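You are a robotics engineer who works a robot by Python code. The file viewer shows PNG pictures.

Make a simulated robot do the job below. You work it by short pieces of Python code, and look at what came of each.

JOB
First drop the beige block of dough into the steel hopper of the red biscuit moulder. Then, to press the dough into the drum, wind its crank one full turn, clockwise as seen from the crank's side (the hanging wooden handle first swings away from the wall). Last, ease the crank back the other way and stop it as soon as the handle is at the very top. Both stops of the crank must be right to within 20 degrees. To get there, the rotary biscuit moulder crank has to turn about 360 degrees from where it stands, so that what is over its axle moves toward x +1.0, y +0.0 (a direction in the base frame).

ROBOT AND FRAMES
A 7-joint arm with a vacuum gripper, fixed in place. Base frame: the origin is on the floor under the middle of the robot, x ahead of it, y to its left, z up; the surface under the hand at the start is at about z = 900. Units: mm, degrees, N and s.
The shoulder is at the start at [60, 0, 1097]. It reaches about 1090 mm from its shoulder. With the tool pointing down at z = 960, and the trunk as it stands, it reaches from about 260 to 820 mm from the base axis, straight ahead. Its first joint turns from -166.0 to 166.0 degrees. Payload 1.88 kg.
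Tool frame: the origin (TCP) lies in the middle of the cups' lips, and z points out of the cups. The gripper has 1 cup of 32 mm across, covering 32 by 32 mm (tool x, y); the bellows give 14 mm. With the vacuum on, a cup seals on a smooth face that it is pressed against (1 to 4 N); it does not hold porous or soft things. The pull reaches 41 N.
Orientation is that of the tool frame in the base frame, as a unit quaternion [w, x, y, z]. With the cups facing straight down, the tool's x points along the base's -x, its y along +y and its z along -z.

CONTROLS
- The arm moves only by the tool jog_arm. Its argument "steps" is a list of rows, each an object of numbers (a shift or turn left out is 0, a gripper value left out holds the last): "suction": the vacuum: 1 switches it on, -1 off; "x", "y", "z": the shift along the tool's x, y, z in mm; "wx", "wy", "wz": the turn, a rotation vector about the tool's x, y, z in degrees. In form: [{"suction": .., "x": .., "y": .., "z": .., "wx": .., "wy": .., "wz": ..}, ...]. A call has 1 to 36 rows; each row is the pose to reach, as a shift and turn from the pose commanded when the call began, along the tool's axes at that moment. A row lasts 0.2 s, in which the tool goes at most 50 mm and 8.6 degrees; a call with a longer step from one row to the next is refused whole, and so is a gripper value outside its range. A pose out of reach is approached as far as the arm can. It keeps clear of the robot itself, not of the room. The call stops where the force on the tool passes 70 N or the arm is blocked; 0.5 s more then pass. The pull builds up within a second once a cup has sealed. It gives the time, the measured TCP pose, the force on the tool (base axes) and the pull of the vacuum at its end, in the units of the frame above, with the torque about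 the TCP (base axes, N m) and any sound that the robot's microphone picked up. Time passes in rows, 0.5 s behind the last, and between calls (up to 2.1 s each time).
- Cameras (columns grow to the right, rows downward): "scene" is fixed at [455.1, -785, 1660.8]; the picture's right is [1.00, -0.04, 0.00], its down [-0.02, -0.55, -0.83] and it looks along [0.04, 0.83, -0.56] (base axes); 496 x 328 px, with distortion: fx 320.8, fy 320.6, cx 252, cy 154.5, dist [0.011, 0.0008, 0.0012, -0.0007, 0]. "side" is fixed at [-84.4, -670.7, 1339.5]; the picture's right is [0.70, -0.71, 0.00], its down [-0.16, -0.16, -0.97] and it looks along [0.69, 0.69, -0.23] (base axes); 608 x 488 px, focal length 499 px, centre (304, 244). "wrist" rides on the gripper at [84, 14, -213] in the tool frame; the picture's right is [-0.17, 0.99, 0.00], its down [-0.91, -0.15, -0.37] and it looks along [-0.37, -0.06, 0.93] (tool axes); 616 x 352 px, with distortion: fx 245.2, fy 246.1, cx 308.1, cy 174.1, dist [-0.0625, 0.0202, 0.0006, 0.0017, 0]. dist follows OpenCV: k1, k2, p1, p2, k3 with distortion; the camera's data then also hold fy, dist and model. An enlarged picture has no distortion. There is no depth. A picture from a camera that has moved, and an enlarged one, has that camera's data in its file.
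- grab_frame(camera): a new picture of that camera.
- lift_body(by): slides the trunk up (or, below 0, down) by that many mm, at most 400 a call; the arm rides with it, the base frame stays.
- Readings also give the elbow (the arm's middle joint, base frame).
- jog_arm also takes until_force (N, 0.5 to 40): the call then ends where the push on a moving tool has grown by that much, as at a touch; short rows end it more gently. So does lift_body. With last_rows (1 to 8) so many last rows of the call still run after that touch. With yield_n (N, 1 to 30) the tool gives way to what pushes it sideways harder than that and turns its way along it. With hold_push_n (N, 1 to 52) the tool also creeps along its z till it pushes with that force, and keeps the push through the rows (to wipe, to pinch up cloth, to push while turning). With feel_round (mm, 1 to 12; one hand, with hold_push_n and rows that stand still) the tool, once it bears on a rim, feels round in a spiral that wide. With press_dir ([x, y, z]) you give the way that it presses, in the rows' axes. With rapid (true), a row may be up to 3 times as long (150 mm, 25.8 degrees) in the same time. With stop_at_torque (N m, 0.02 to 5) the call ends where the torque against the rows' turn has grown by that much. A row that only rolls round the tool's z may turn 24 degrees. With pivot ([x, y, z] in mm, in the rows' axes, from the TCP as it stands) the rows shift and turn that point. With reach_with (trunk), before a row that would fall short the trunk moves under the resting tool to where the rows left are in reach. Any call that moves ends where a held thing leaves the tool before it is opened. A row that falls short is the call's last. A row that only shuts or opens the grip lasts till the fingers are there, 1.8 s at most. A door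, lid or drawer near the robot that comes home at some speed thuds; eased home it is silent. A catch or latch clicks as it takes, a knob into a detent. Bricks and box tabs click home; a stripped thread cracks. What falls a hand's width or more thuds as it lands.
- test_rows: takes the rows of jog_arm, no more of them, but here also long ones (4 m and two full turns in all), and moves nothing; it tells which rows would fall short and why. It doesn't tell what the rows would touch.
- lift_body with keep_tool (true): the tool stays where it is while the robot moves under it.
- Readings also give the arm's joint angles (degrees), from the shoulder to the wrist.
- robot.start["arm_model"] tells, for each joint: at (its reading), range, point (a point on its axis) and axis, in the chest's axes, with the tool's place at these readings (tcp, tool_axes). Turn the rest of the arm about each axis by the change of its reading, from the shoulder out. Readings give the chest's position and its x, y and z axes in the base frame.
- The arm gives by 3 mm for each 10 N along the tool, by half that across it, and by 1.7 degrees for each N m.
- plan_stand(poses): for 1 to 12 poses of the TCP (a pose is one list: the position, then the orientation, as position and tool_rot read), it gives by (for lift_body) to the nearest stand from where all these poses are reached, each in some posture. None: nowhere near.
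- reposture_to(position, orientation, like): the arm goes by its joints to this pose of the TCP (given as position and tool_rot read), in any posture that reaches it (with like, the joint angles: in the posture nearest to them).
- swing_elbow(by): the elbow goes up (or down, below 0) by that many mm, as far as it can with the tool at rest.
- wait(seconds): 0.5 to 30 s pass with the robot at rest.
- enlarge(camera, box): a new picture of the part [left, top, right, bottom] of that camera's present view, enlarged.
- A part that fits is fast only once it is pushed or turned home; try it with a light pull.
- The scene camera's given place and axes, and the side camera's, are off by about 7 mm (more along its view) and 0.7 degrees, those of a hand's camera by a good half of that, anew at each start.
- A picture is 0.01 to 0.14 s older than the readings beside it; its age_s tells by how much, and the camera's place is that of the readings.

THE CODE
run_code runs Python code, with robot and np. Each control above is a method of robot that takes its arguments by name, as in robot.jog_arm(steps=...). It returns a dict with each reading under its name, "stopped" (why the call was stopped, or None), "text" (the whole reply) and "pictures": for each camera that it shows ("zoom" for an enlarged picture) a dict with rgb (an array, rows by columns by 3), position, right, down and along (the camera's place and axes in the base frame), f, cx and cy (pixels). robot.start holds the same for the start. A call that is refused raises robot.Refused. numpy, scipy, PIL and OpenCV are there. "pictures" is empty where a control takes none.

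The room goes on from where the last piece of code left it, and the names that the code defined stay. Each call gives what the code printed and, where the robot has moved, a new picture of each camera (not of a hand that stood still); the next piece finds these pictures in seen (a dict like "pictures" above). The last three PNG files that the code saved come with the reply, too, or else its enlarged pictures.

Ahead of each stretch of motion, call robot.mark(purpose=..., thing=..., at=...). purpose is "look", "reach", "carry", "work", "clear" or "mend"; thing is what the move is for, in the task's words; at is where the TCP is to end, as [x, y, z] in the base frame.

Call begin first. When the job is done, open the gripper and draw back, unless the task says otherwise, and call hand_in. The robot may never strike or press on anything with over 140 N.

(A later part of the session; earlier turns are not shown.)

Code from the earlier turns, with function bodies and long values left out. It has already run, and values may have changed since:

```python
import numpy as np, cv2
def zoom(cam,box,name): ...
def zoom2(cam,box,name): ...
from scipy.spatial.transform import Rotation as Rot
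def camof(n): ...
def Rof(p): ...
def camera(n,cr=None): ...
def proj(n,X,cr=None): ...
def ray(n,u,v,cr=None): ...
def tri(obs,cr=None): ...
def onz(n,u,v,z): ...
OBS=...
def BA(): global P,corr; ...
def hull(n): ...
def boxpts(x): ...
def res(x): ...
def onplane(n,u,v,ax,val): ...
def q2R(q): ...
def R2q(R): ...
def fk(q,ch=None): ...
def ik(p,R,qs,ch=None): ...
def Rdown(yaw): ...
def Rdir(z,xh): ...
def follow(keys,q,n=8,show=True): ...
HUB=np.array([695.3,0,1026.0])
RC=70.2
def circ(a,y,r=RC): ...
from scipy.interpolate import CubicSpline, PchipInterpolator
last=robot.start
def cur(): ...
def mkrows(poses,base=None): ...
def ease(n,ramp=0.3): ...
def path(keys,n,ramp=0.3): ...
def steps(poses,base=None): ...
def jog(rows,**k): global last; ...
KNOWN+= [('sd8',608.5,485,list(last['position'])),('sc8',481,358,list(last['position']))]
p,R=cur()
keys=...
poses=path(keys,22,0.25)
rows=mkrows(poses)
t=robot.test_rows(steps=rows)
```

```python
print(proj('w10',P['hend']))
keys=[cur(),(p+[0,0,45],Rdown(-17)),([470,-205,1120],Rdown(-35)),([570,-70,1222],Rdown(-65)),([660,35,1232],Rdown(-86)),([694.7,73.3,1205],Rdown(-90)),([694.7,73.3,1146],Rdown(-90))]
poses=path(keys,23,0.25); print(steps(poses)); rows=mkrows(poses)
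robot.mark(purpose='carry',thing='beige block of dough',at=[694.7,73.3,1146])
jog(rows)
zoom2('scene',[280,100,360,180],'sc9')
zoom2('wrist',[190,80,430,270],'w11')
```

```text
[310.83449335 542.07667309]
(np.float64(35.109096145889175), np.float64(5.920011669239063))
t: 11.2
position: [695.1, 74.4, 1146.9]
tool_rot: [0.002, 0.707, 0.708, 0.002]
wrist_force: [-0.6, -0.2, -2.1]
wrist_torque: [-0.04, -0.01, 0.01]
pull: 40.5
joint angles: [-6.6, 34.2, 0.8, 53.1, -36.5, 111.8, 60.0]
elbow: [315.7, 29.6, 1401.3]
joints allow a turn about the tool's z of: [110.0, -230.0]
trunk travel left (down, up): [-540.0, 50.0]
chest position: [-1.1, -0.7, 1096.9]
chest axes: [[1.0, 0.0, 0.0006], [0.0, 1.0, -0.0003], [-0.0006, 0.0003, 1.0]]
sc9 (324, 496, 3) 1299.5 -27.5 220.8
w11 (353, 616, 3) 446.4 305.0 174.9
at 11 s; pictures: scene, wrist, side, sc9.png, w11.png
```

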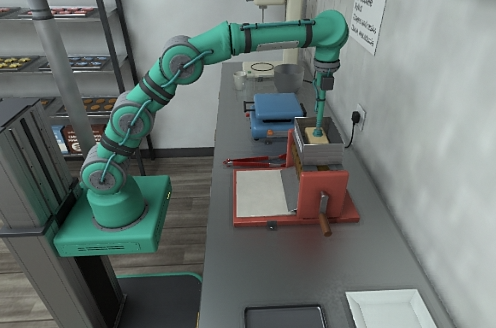

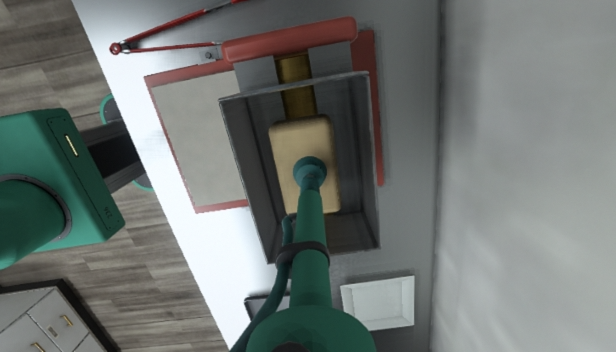

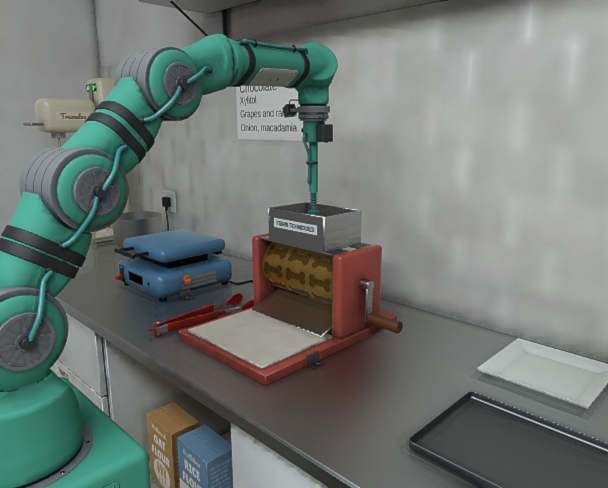

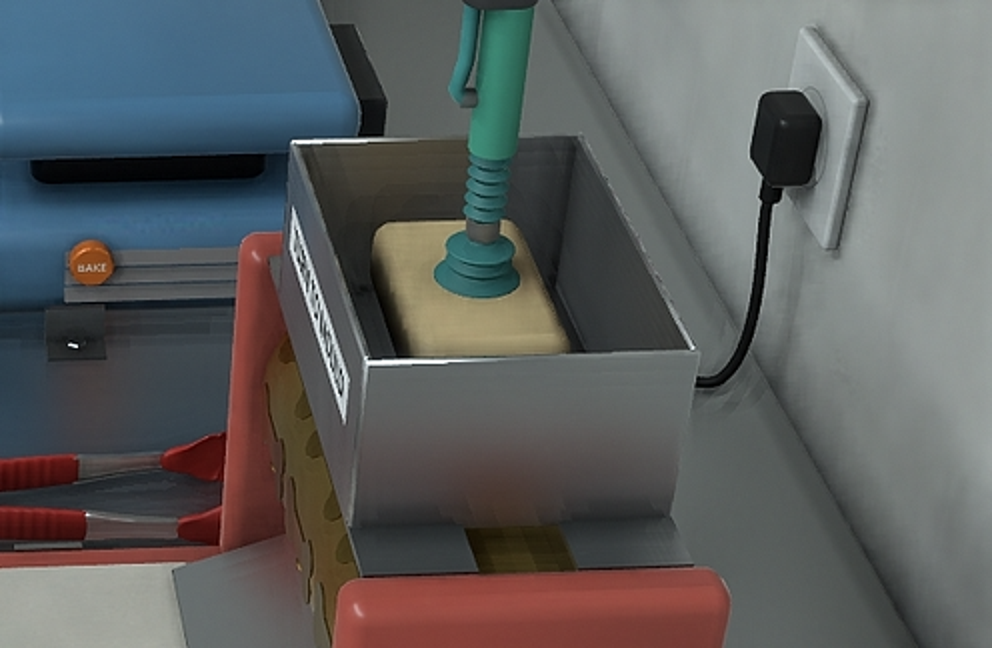

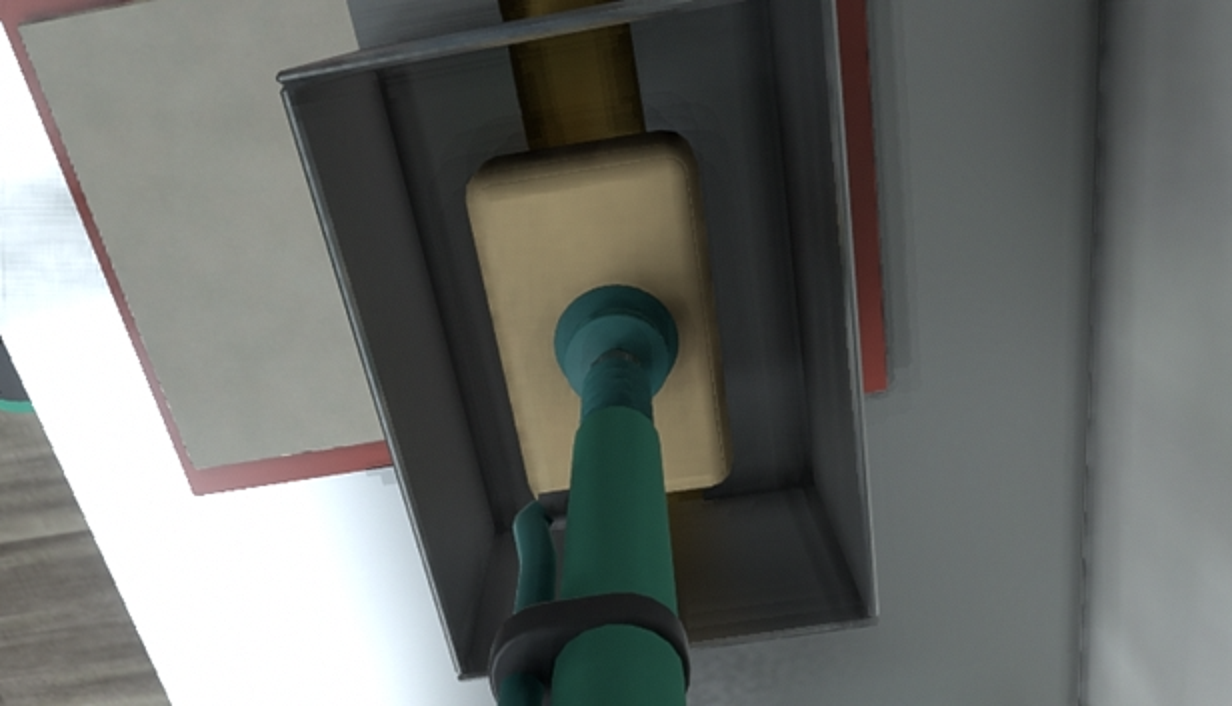

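```python
print(proj('sc9',last['position']))
KNOWN+=[('sc9',476.5,276,list(last['position']))]
robot.mark(purpose='carry',thing='beige block of dough',at=[695,74,1131])
jog([dict(z=8.0),dict(z=14.0),dict(z=16.0),dict(z=16.0,suction=-1)])
zoom2('scene',[280,100,360,180],'sc10')
```

```text
[476.48165364 280.81836792]
t: 13.1
position: [695.0, 73.4, 1129.6]
tool_rot: [0.003, 0.707, 0.708, 0.002]
wrist_force: [0.3, -0.2, 1.4]
wrist_torque: [-0.02, -0.02, -0.01]
pull: 0.0
joint angles: [-6.6, 32.7, 2.4, 55.6, -34.6, 108.0, 62.0]
elbow: [311.9, 26.2, 1403.4]
joints allow a turn about the tool's z of: [110.0, -230.0]
trunk travel left (down, up): [-540.0, 50.0]
chest position: [2.3, -0.0, 1096.5]
chest axes: [[1.0, 0.0, -0.0009], [0.0, 1.0, -0.0005], [0.0009, 0.0005, 1.0]]
sc10 (324, 496, 3) 1299.5 -27.5 220.8
at 13 s; pictures: scene, wrist, side, sc10.png
```

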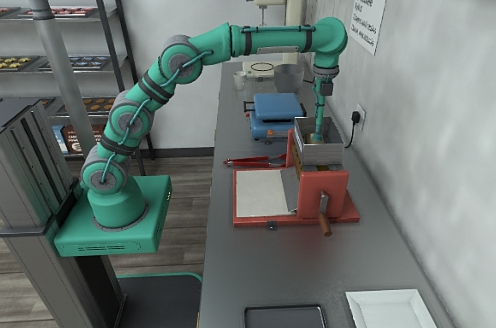

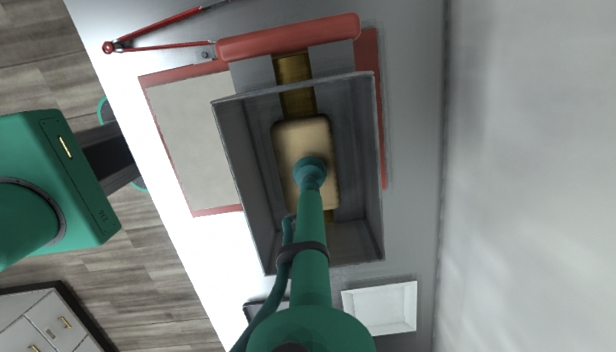

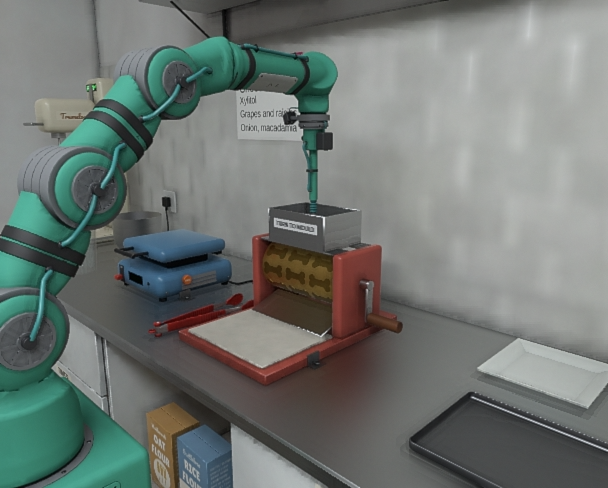

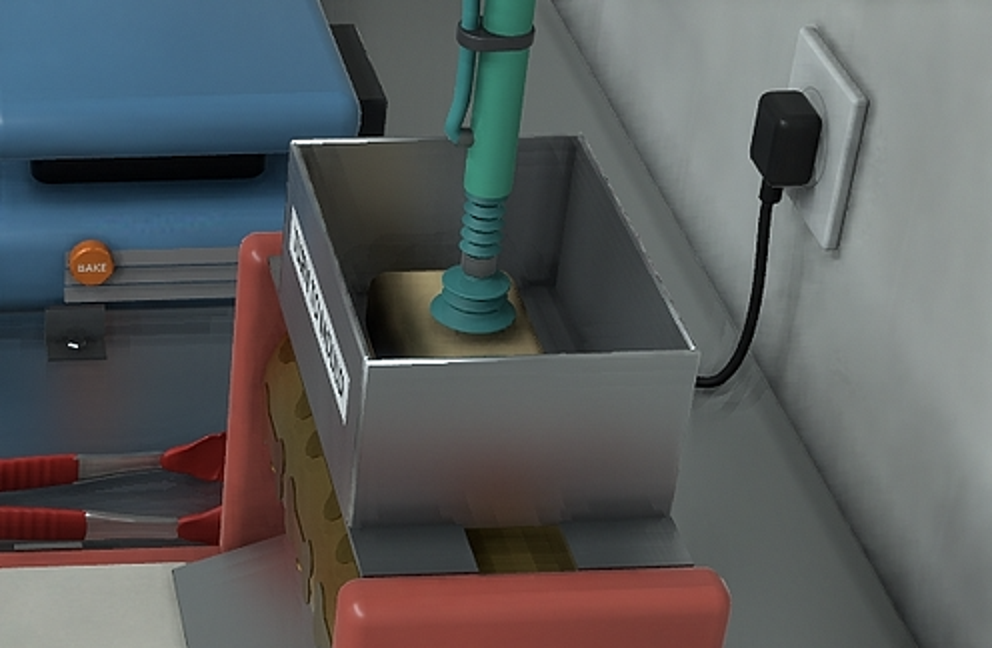

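```python
W0=np.array([640,-425,1100.]); KW=0.6; YC=-130
def cpose(a,y=YC,r=RC):
    p=circ(a,y,r); d=p-np.array([HUB[0],y,HUB[2]]); W=W0+KW*d+[0,y-YC,0]
    return p,Rdir(p-W,[0,0,1])
qn=np.array(last['joint angles'])
pA,RA=cpose(-33); pre=pA-55*RA[:,2]
keys=[cur(),([695,70,1185],Rdown(-90)),([697,10,1212],Rdir([.03,.2,-1],[0,1,0])),([710,-110,1175],Rdir([.12,.6,-.8],[0,1,1])),([722,-180,1060],Rdir([.2,.85,-.5],[0,0,1])),(pre,RA)]
q=follow(keys,qn)
ks=[(pre,RA)]+[cpose(a) for a in range(-33,360,30)]
q=follow(ks,q,n=3)
for a in range(-30,330,45): 
    z=cpose(a)[1][:,2]; print(a,np.degrees(np.arcsin(z[[0,2]])).round(0))
poses=path(keys,20,0.25); print(steps(poses))
for a,b in poses: print(a.round(0),end=' ')
allp=poses[::2]+[(pre,RA)]+[cpose(a) for a in range(-33,360,20)]
print(robot.test_rows(steps=mkrows(allp))['text'])
```

```text
[ 695   70 1185] [ -6.  38.  -3.  47. -42. 122.  54.] 0.0 wrist [ 695.   70. 1491.] elbow [ 325.   29. 1394.]
[ 697   10 1212] [  4.  38.  -4.  45. -32. 125.  44.] 0.0 wrist [ 688.  -50. 1512.] elbow [ 322.  -21. 1398.]
[ 710 -110 1175] [ 25.  44.  -1.  45.  -7. 125.  28.] 0.0 wrist [ 674. -292. 1418.] elbow [ 330. -129. 1361.]
[ 722 -180 1060] [ 36.  59.   3.  41.   9. 128.  21.] 0.0 wrist [ 661. -439. 1212.] elbow [ 353. -214. 1260.]
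[ 721. -181.  984.] [ 38.  68.   5.  39.  15. 131.  12.] 0.0 wrist [ 654. -464. 1078.] elbow [ 363. -238. 1189.]
[ 734. -130.  967.] [ 34.  63.   9.  46.  22. 122.  14.] 0.0 wrist [ 666. -413. 1061.] elbow [ 372. -214. 1208.]
[ 699. -130.  956.] [ 35.  59.  12.  51.  18. 123.   9.] 0.0 wrist [ 644. -415. 1054.] elbow [ 362. -215. 1224.]
[ 663. -130.  963.] [ 37.  55.  14.  56.  14. 126.   3.] 0.0 wrist [ 622. -417. 1060.] elbow [ 351. -217. 1244.]
[ 636. -130.  988.] [ 38.  52.  14.  59.  10. 131.  -2.] 0.0 wrist [ 605. -421. 1076.] elbow [ 339. -217. 1264.]
[ 625. -130. 1022.] [ 38.  50.  13.  61.   7. 137.  -5.] 0.0 wrist [ 598. -425. 1098.] elbow [ 331. -215. 1279.]
[ 633. -130. 1058.] [ 38.  50.  12.  60.   6. 142.  -5.] 0.0 wrist [ 602. -428. 1120.] elbow [ 330. -214. 1286.]
[ 657. -130. 1085.] [ 38.  51.  10.  57.   9. 143.  -2.] 0.0 wrist [ 617. -429. 1136.] elbow [ 335. -212. 1282.]
[ 692. -130. 1096.] [ 36.  54.   9.  52.  16. 141.   5.] 0.0 wrist [ 637. -428. 1142.] elbow [ 345. -212. 1269.]
[ 727. -130. 1089.] [ 35.  59.   7.  47.  22. 135.  12.] 0.0 wrist [ 659. -424. 1137.] elbow [ 358. -212. 1247.]
[ 754. -130. 1064.] [ 34.  63.   5.  43.  25. 130.  18.] 0.0 wrist [ 677. -420. 1122.] elbow [ 370. -212. 1224.]
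[ 765. -130. 1030.] [ 34.  66.   5.  41.  26. 126.  20.] 0.0 wrist [ 684. -417. 1100.] elbow [ 377. -212. 1206.]
[ 758. -130.  994.] [ 34.  66.   6.  42.  25. 123.  18.] 0.0 wrist [ 681. -414. 1078.] elbow [ 377. -212. 1201.]
[ 734. -130.  967.] [ 34.  64.   9.  46.  22. 122.  14.] 0.0 wrist [ 666. -413. 1061.] elbow [ 372. -214. 1208.]
[ 699. -130.  956.] [ 35.  60.  11.  51.  18. 123.   9.] 0.0 wrist [ 644. -415. 1054.] elbow [ 363. -216. 1225.]
-30 [ 13. -18.]
15 [  9. -19.]
60 [  6. -17.]
105 [  5. -13.]
150 [ 8. -9.]
195 [12. -9.]
240 [ 15. -11.]
285 [ 15. -15.]
(np.float64(30.684699924088232), np.float64(5.287736193578981))
[ 695.   73. 1134.] [ 695.   73. 1148.] [ 695.   72. 1170.] [ 695.   63. 1194.] [ 696.   36. 1207.] [ 697.   10. 1212.] [ 699.  -17. 1210.] [ 701.  -43. 1204.] [ 704.  -67. 1196.] [ 707.  -91. 1186.] [ 710. -111. 1174.] [ 713. -131. 1158.] [ 716. -149. 1136.] [ 719. -165. 1110.] [ 721. -177. 1081.] [ 722. -180. 1052.] [ 722. -181. 1024.] [ 722. -181. 1003.] [ 721. -181.  989.] [ 721. -181.  984.] every row is in reach
at 13 s; pictures: scene, wrist, side
```

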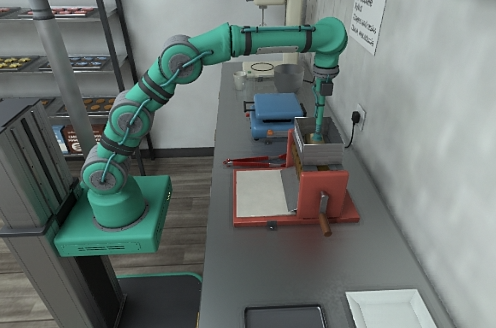

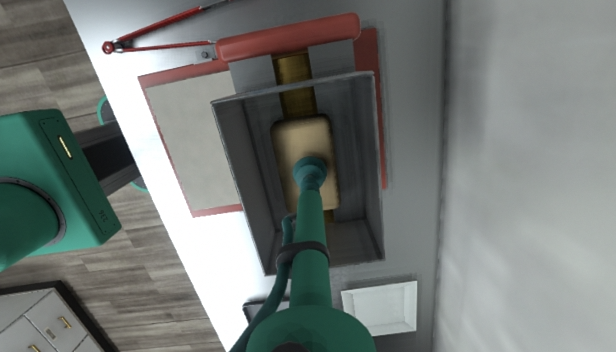

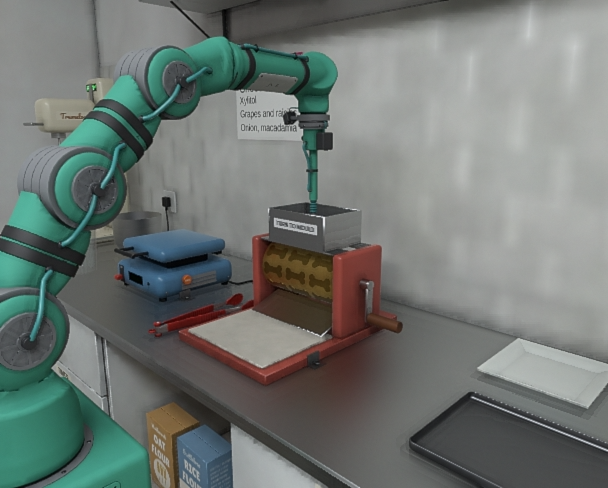

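```python
pA,RA=cpose(-36)
keys=[cur(),([695,70,1185],Rdown(-90)),([697,10,1212],Rdir([.03,.2,-1],[0,1,0])),([715,-100,1170],Rdir([.14,.6,-.8],[0,1,1])),([736,-135,1060],Rdir([.22,.85,-.5],[0,0,1])),(pA,RA)]
poses=path(keys,19,0.25); print(steps(poses))
for a,b in poses: print(a.round(0),end=' ')
rows=mkrows(poses); t=robot.test_rows(steps=rows); print(t['text'])
assert 'every row is in reach' in t['text']
robot.mark(purpose='reach',thing='wooden handle of the crank',at=[float(v) for v in pA])
jog(rows)
print(pA,R2q(RA))
zoom2('scene',[285,180,365,255],'sc11')
zoom2('side',[345,268,445,358],'sd11')
zoom2('wrist',[220,90,400,230],'w12')
```

```text
(np.float64(33.185468143989716), np.float64(5.757605790795955))
[ 695.   73. 1135.] [ 695.   73. 1151.] [ 695.   71. 1175.] [ 695.   55. 1199.] [ 696.   26. 1210.] [ 698.   -2. 1211.] [ 701.  -30. 1206.] [ 705.  -57. 1198.] [ 710.  -80. 1186.] [ 714.  -98. 1172.] [ 719. -110. 1156.] [ 725. -120. 1135.] [ 731. -128. 1109.] [ 735. -134. 1079.] [ 736. -135. 1045.] [ 736. -134. 1015.] [ 737. -133.  990.] [ 737. -131.  975.] [ 737. -130.  969.] every row is in reach
t: 17.9
position: [734.7, -129.0, 968.2]
tool_rot: [-0.366, 0.635, 0.5, 0.461]
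wrist_force: [0.1, 0.0, -0.7]
wrist_torque: [-0.02, 0.05, -0.03]
pull: 0.0
joint angles: [34.2, 62.6, 10.2, 45.2, 21.9, 122.4, 14.6]
elbow: [372.8, -211.2, 1210.5]
joints allow a turn about the tool's z of: [150.0, -190.0]
trunk travel left (down, up): [-540.0, 50.0]
chest position: [1.0, -1.2, 1097.0]
chest axes: [[1.0, 0.0, -0.0009], [0.0, 1.0, 0.0004], [0.0009, -0.0004, 1.0]]
[ 736.56252471 -130.          969.20700699] [-0.3646083549126233, 0.6347857167449129, 0.49880851398110115, 0.4640020557330789]
sc11 (324, 496, 3) 1388.3 -67.7 -110.2
sd11 (488, 608, 3) 2704.5 -189.4 -130.1
w12 (353, 616, 3) 611.3 303.6 212.3
at 18 s; pictures: scene, wrist, side, sc11.png, sd11.png, w12.png
```

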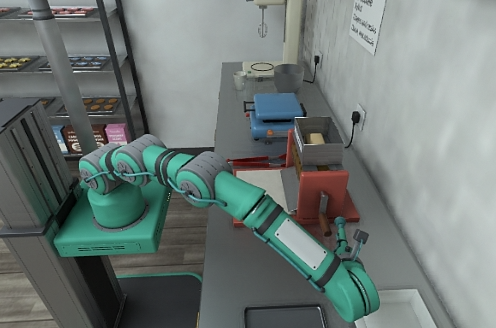

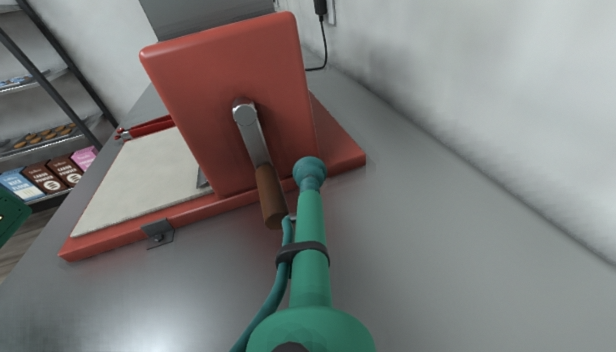

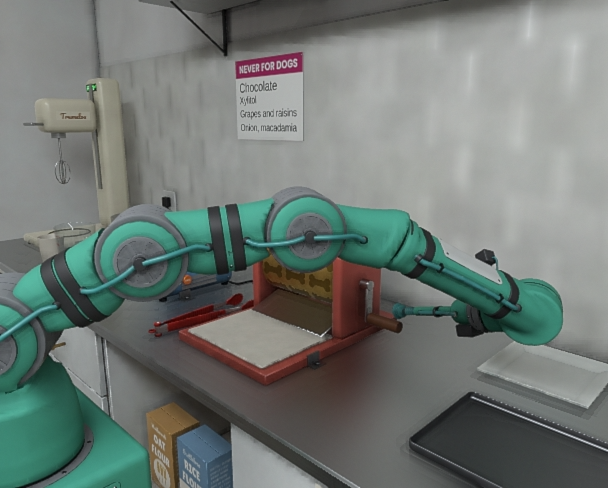

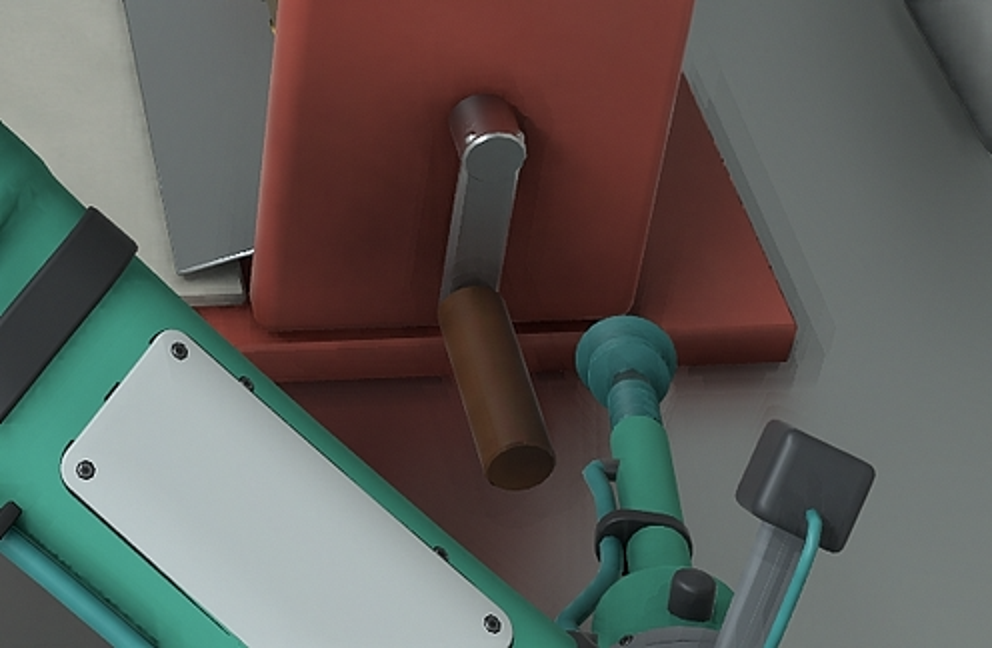

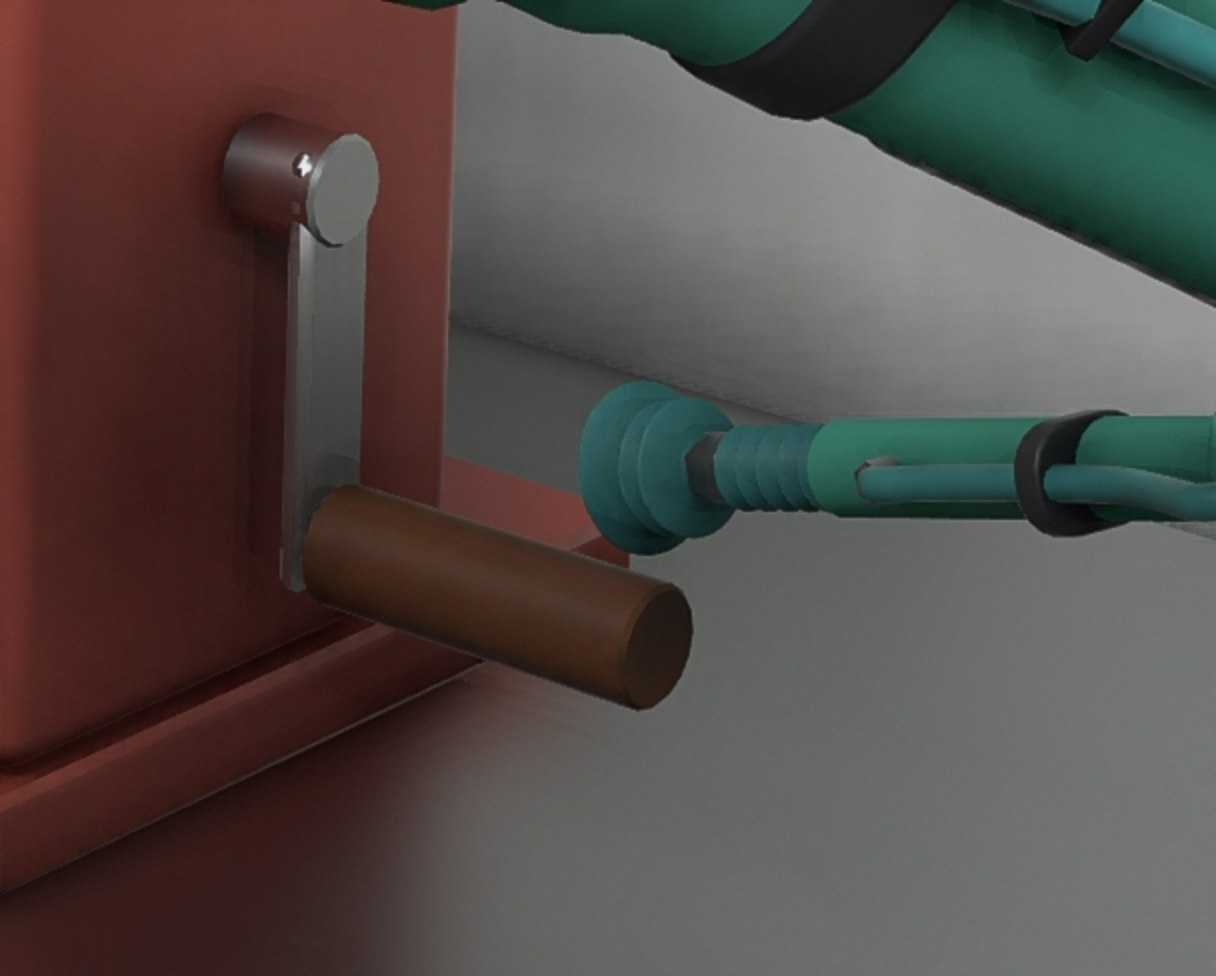

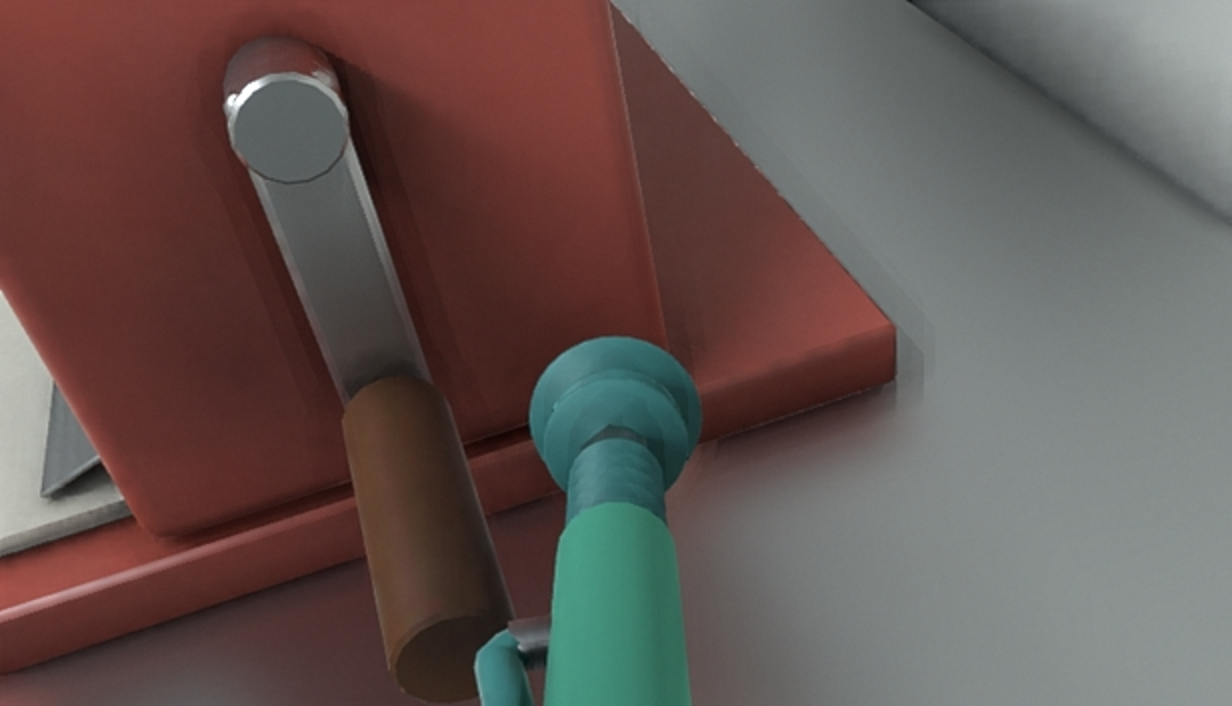

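```python
print(proj('sc11',last['position']),proj('sd11',last['position']),proj('w12',last['position']),proj('w12',P['hub']),proj('w12',P['hend']))
KNOWN+=[('sc11',626,358,list(last['position'])),('sd11',643,467,list(last['position'])),('w12',616,415,list(last['position']))]
OBS['hub'].append(('w12',289,130)); OBS['hend'].append(('w12',452,658)); OBS['hend'].append(('w10',306,551))
BA()
```

```text
[620.31983485 370.80781411] [650.90722184 485.76249768] [608.54987577 418.25270917] [291.50578089 111.45475063] [457.86807182 632.81067726]
scene [-0.77 -3.97  5.68  0.67  0.11 -0.61]
side [-0.68 -4.6  -5.76  0.23  0.01 -0.25]
wrist [-0.13 -0.52 -5.    0.27  0.42 -0.11]
A [ 634.   153.9 1164.5] [[0.2, 0.4], [-2.0, 0.7], [-0.7, 2.2]]
B [ 752.6  153.4 1164.4] [[-1.6, -1.6], [-0.0, 0.1], [-0.6, 1.9]]
C [ 752.8  -13.1 1164.4] [[0.3, 1.1], [-2.1, -0.2], [-0.9, 2.0]]
D [ 633.9  -12.5 1164.6] [[0.3, -0.5], [-0.0, 2.0]]
l1 [ 632.8  135.  1145. ] [[1.3, 0.2], [0.7, -0.2], [-1.3, -0.3]]
l2 [ 632.5  135.4 1125. ] [[0.9, -0.3], [0.5, -1.2]]
l3 [ 632.4    4.9 1145.3] [[0.6, -0.3], [0.4, -0.8]]
l4 [ 632.9    5.3 1125.2] [[0.6, -1.2], [1.3, -0.2], [-0.8, 3.0]]
m1 [433.  188.3 925.3] [[0.3, -0.3], [0.3, 0.7], [0.3, -0.7]]
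m2 [433.4 -49.3 925.3] [[-0.2, 0.1], [0.3, -0.5], [-0.4, 0.1]]
c1 [598.7 179.8 928. ] [[-0.1, -0.9], [0.7, 1.3], [0.2, -0.8]]
c2 [599.5 -38.5 928.2] [[0.4, 0.5], [-0.3, -0.9]]
tong [401.8 257.9 931.3] [[0.7, 0.3], [0.0, -0.7], [0.1, -0.6]]
hub [ 693.2  -87.9 1024.9] [[0.2, 0.3], [0.1, 1.4], [-0.3, -1.8]]
hend [ 692.8 -161.7  955.4] [[-0.0, 0.2], [0.2, -0.9], [-0.3, 0.5], [-0.1, -0.6], [-0.4, -1.7]]
bake [582.8 422.9 949.4] [[0.5, 1.2], [-0.7, -0.9]]
Dlow [ 634.4  -12.5 1092.7] [[-0.5, -1.8], [0.7, 0.8]]
Clow [ 753.4  -13.3 1092.2] [[0.3, 0.9], [-0.4, -0.5]]
basebot [423.5 -68.9 902.2] [[-0.0, -0.1], [0.0, 0.0]]
sc4 [-0.3 -1.7]
sd4 [-1.3 -2. ]
w6 [6.1 2.4]
sd8 [-0.3 -2.4]
sc8 [ 3.8 -3.1]
sc9 [ 1.8 -2.7]
sc11 [-1.   3.1]
sd11 [-0.4  6.2]
w12 [-2.5  5.5]
at 18 s; pictures: none, as the robot has not moved
```

```python
HUB=np.array([693.3,0,1024.5]); RC=70.0; YC=-134
def cpose(a,y=None,r=None):
    y=YC if y is None else y; r=RC if r is None else r
    p=circ(a,y,r); d=p-np.array([HUB[0],y,HUB[2]]); W=W0+KW*d+[0,y+130,0]
    return p,Rdir(p-W,[0,0,1])
def angle_of(p): return np.degrees(np.arctan2(HUB[0]-p[0],HUB[2]-p[2])),np.hypot(HUB[0]-p[0],HUB[2]-p[2])
print(angle_of(cur()[0]))
angs=[-31,-26,-21,-15,-8,0,9,19,29,39,49,58,65,68]
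poses=[cpose(a,y=(-131 if i==0 else -133 if i==1 else None)) for i,a in enumerate(angs)]
print(steps(poses)); rows=mkrows(poses)
robot.mark(purpose='work',thing='crank of the biscuit moulder',at=[float(v) for v in poses[-1][0]])
jog(rows); print(angle_of(cur()[0]))
zoom2('scene',[275,170,365,255],'sc12')
zoom2('side',[325,250,435,350],'sd12')
zoom2('wrist',[220,90,400,230],'w13')
```

```text
(np.float64(-36.32876870878284), np.float64(69.88311670210483))
(np.float64(12.201803984672171), np.float64(0.9114227034937289))
t: 21.4
position: [630.2, -133.7, 999.4]
tool_rot: [-0.406, 0.592, 0.535, 0.446]
wrist_force: [0.8, -0.5, -2.3]
wrist_torque: [0.09, -0.01, 0.01]
pull: 0.0
joint angles: [38.3, 50.7, 14.7, 59.2, 7.5, 134.1, -3.6]
elbow: [335.0, -218.1, 1268.3]
joints allow a turn about the tool's z of: [170.0, -160.0]
trunk travel left (down, up): [-540.0, 50.0]
chest position: [1.1, -1.3, 1097.0]
chest axes: [[1.0, 0.0, -0.0011], [0.0, 1.0, 0.0006], [0.0011, -0.0006, 1.0]]
(np.float64(68.30826236674152), np.float64(67.90890957746258))
sc12 (324, 496, 3) 1225.1 -11.5 -59.1
sd12 (488, 608, 3) 2434.1 -66.9 -29.3
w13 (353, 616, 3) 611.3 303.6 212.3
at 21 s; pictures: scene, wrist, side, sc12.png, sd12.png, w13.png
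```

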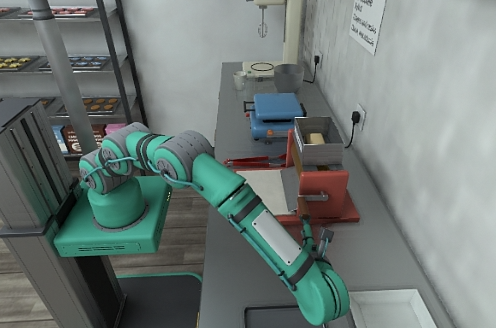

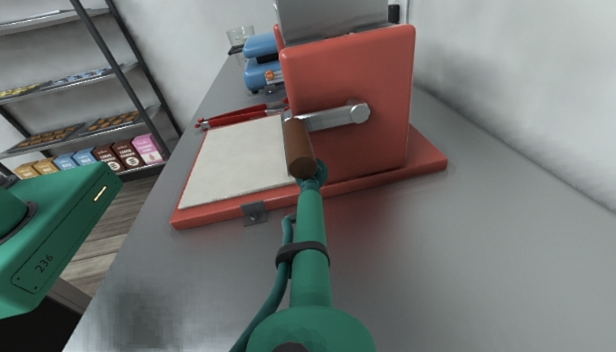

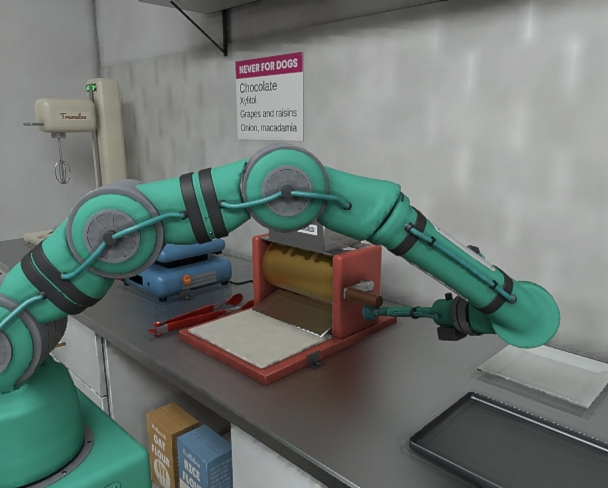

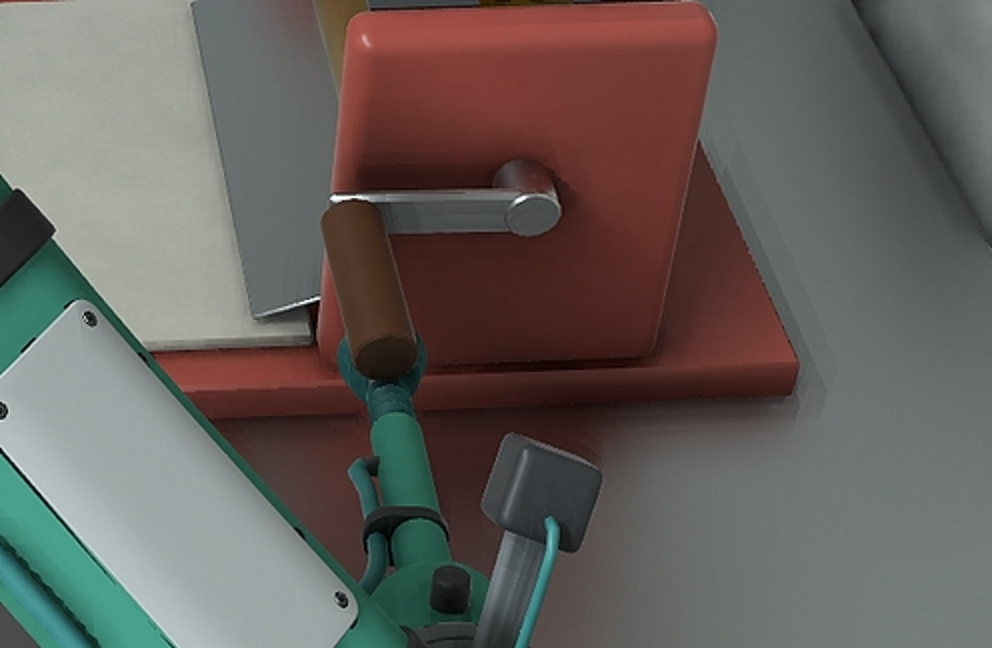

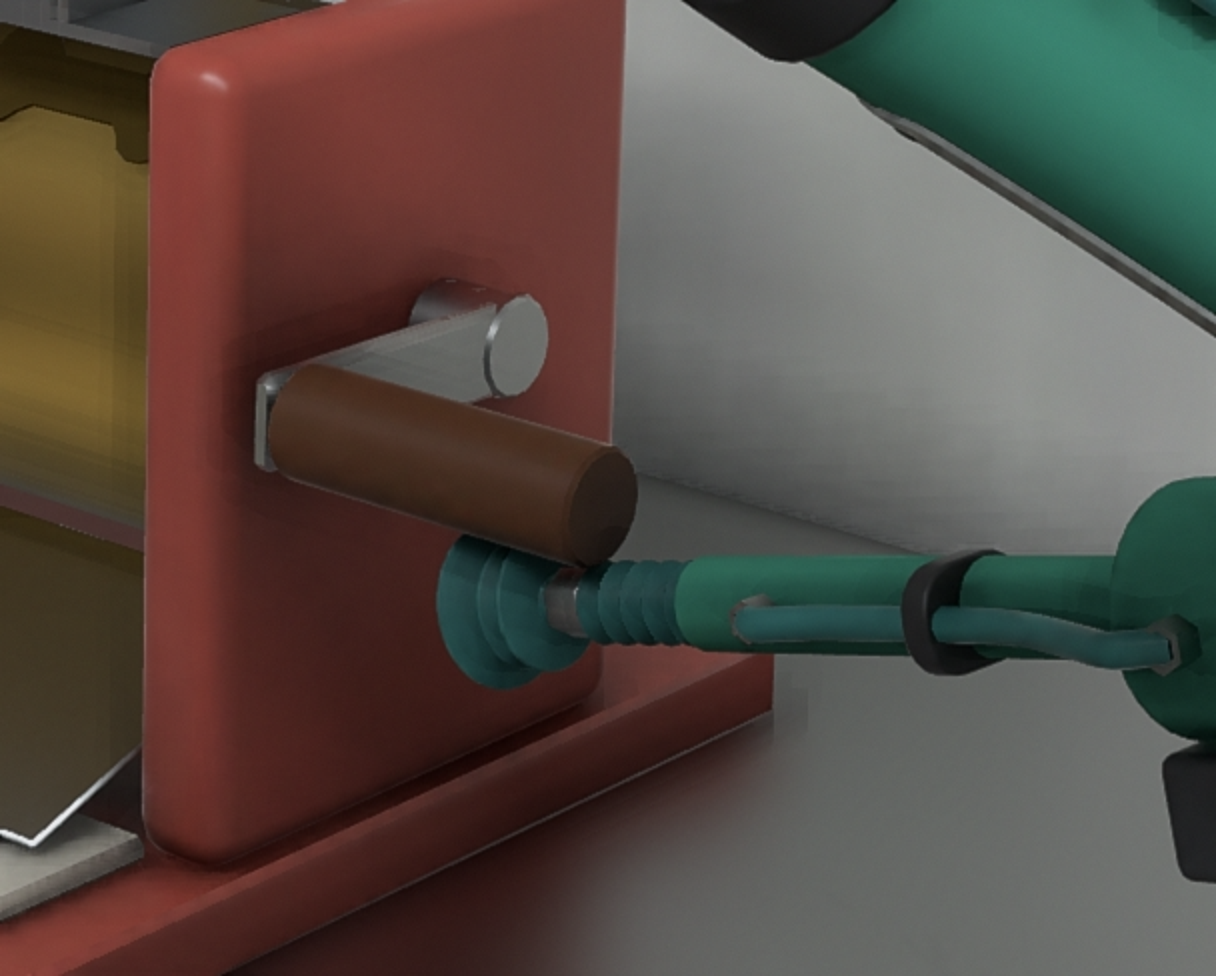

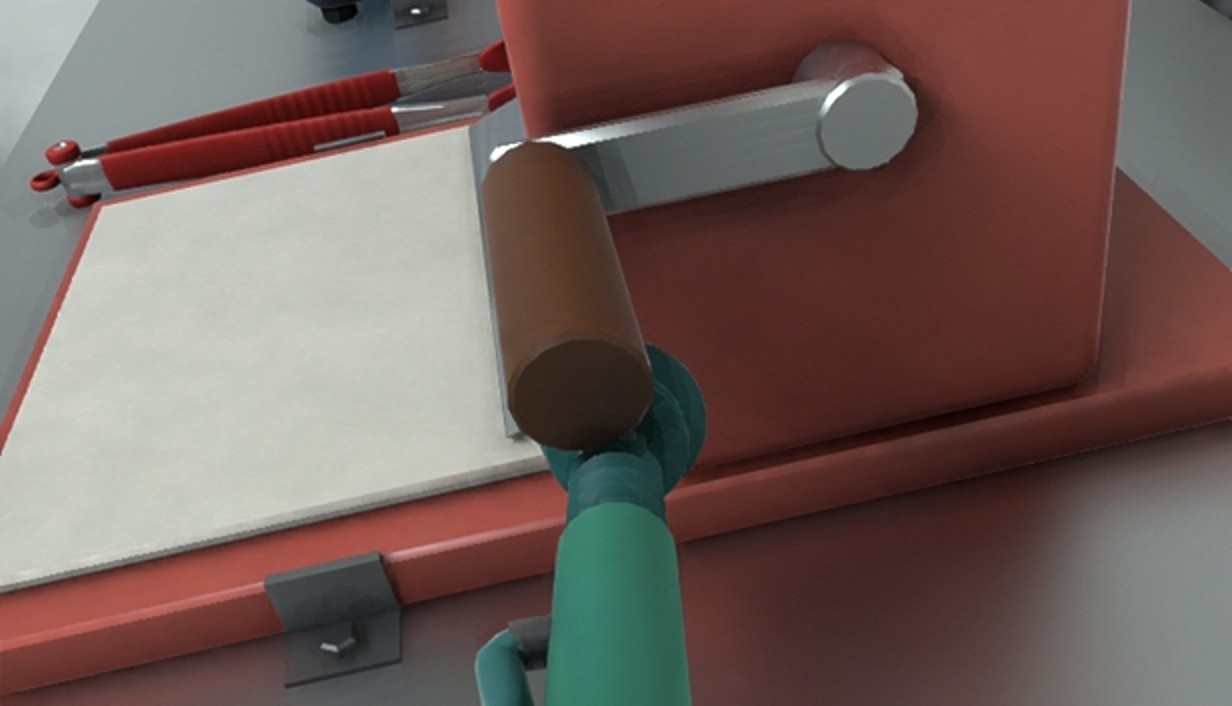

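```python
he=tri([('sc12',386,356),('sd12',602,507),('w13',579,394)]); print(he,angle_of(he))
delta=angle_of(he)[0]-angle_of(cur()[0])[0]; print('lead',delta)
a0=angle_of(cur()[0])[0]; a1=360-delta
angs=a0+(a1-a0)*ease(30,0.2)
poses=[cpose(a) for a in angs]; print(np.round(angs),steps(poses)); rows=mkrows(poses)
t=robot.test_rows(steps=rows); print(t['text']); assert 'every row is in reach' in t['text']
robot.mark(purpose='work',thing='crank of the biscuit moulder',at=[float(v) for v in poses[-1][0]])
jog(rows); print(angle_of(cur()[0]))
zoom2('scene',[285,170,375,255],'sc13')
zoom2('side',[335,260,435,355],'sd13')
zoom2('wrist',[220,90,400,240],'w14')
```

```text
[ 623.797242   -160.68737888 1026.26906865] (np.float64(91.45804698045252), np.float64(69.52526859890233))
lead 23.149784613711006
[ 70.  74.  80.  88.  98. 108. 119. 129. 140. 150. 161. 171. 182. 192.
 203. 213. 224. 234. 244. 255. 265. 276. 286. 297. 307. 317. 325. 331.
 335. 337.] (np.float64(12.77832319195674), np.float64(0.979767777513106))
every row is in reach
t: 27.9
position: [720.0, -134.6, 960.9]
tool_rot: [-0.366, 0.632, 0.51, 0.454]
wrist_force: [1.4, 0.1, 0.3]
wrist_torque: [0.01, 0.01, 0.0]
pull: 0.0
joint angles: [35.0, 61.6, 10.8, 46.9, 19.6, 123.3, 11.8]
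elbow: [369.9, -214.0, 1214.0]
joints allow a turn about the tool's z of: [160.0, -180.0]
trunk travel left (down, up): [-540.0, 50.0]
chest position: [1.1, -1.3, 1096.9]
chest axes: [[1.0, -0.0001, -0.001], [0.0001, 1.0, 0.0005], [0.001, -0.0005, 1.0]]
(np.float64(-22.773215614350235), np.float64(68.9771701362125))
sc13 (324, 496, 3) 1225.1 -49.7 -59.1
sd13 (488, 608, 3) 2562.2 -112.1 -82.2
w14 (353, 616, 3) 570.4 303.8 198.1
at 28 s; pictures: scene, wrist, side, sc13.png, sd13.png, w14.png
```

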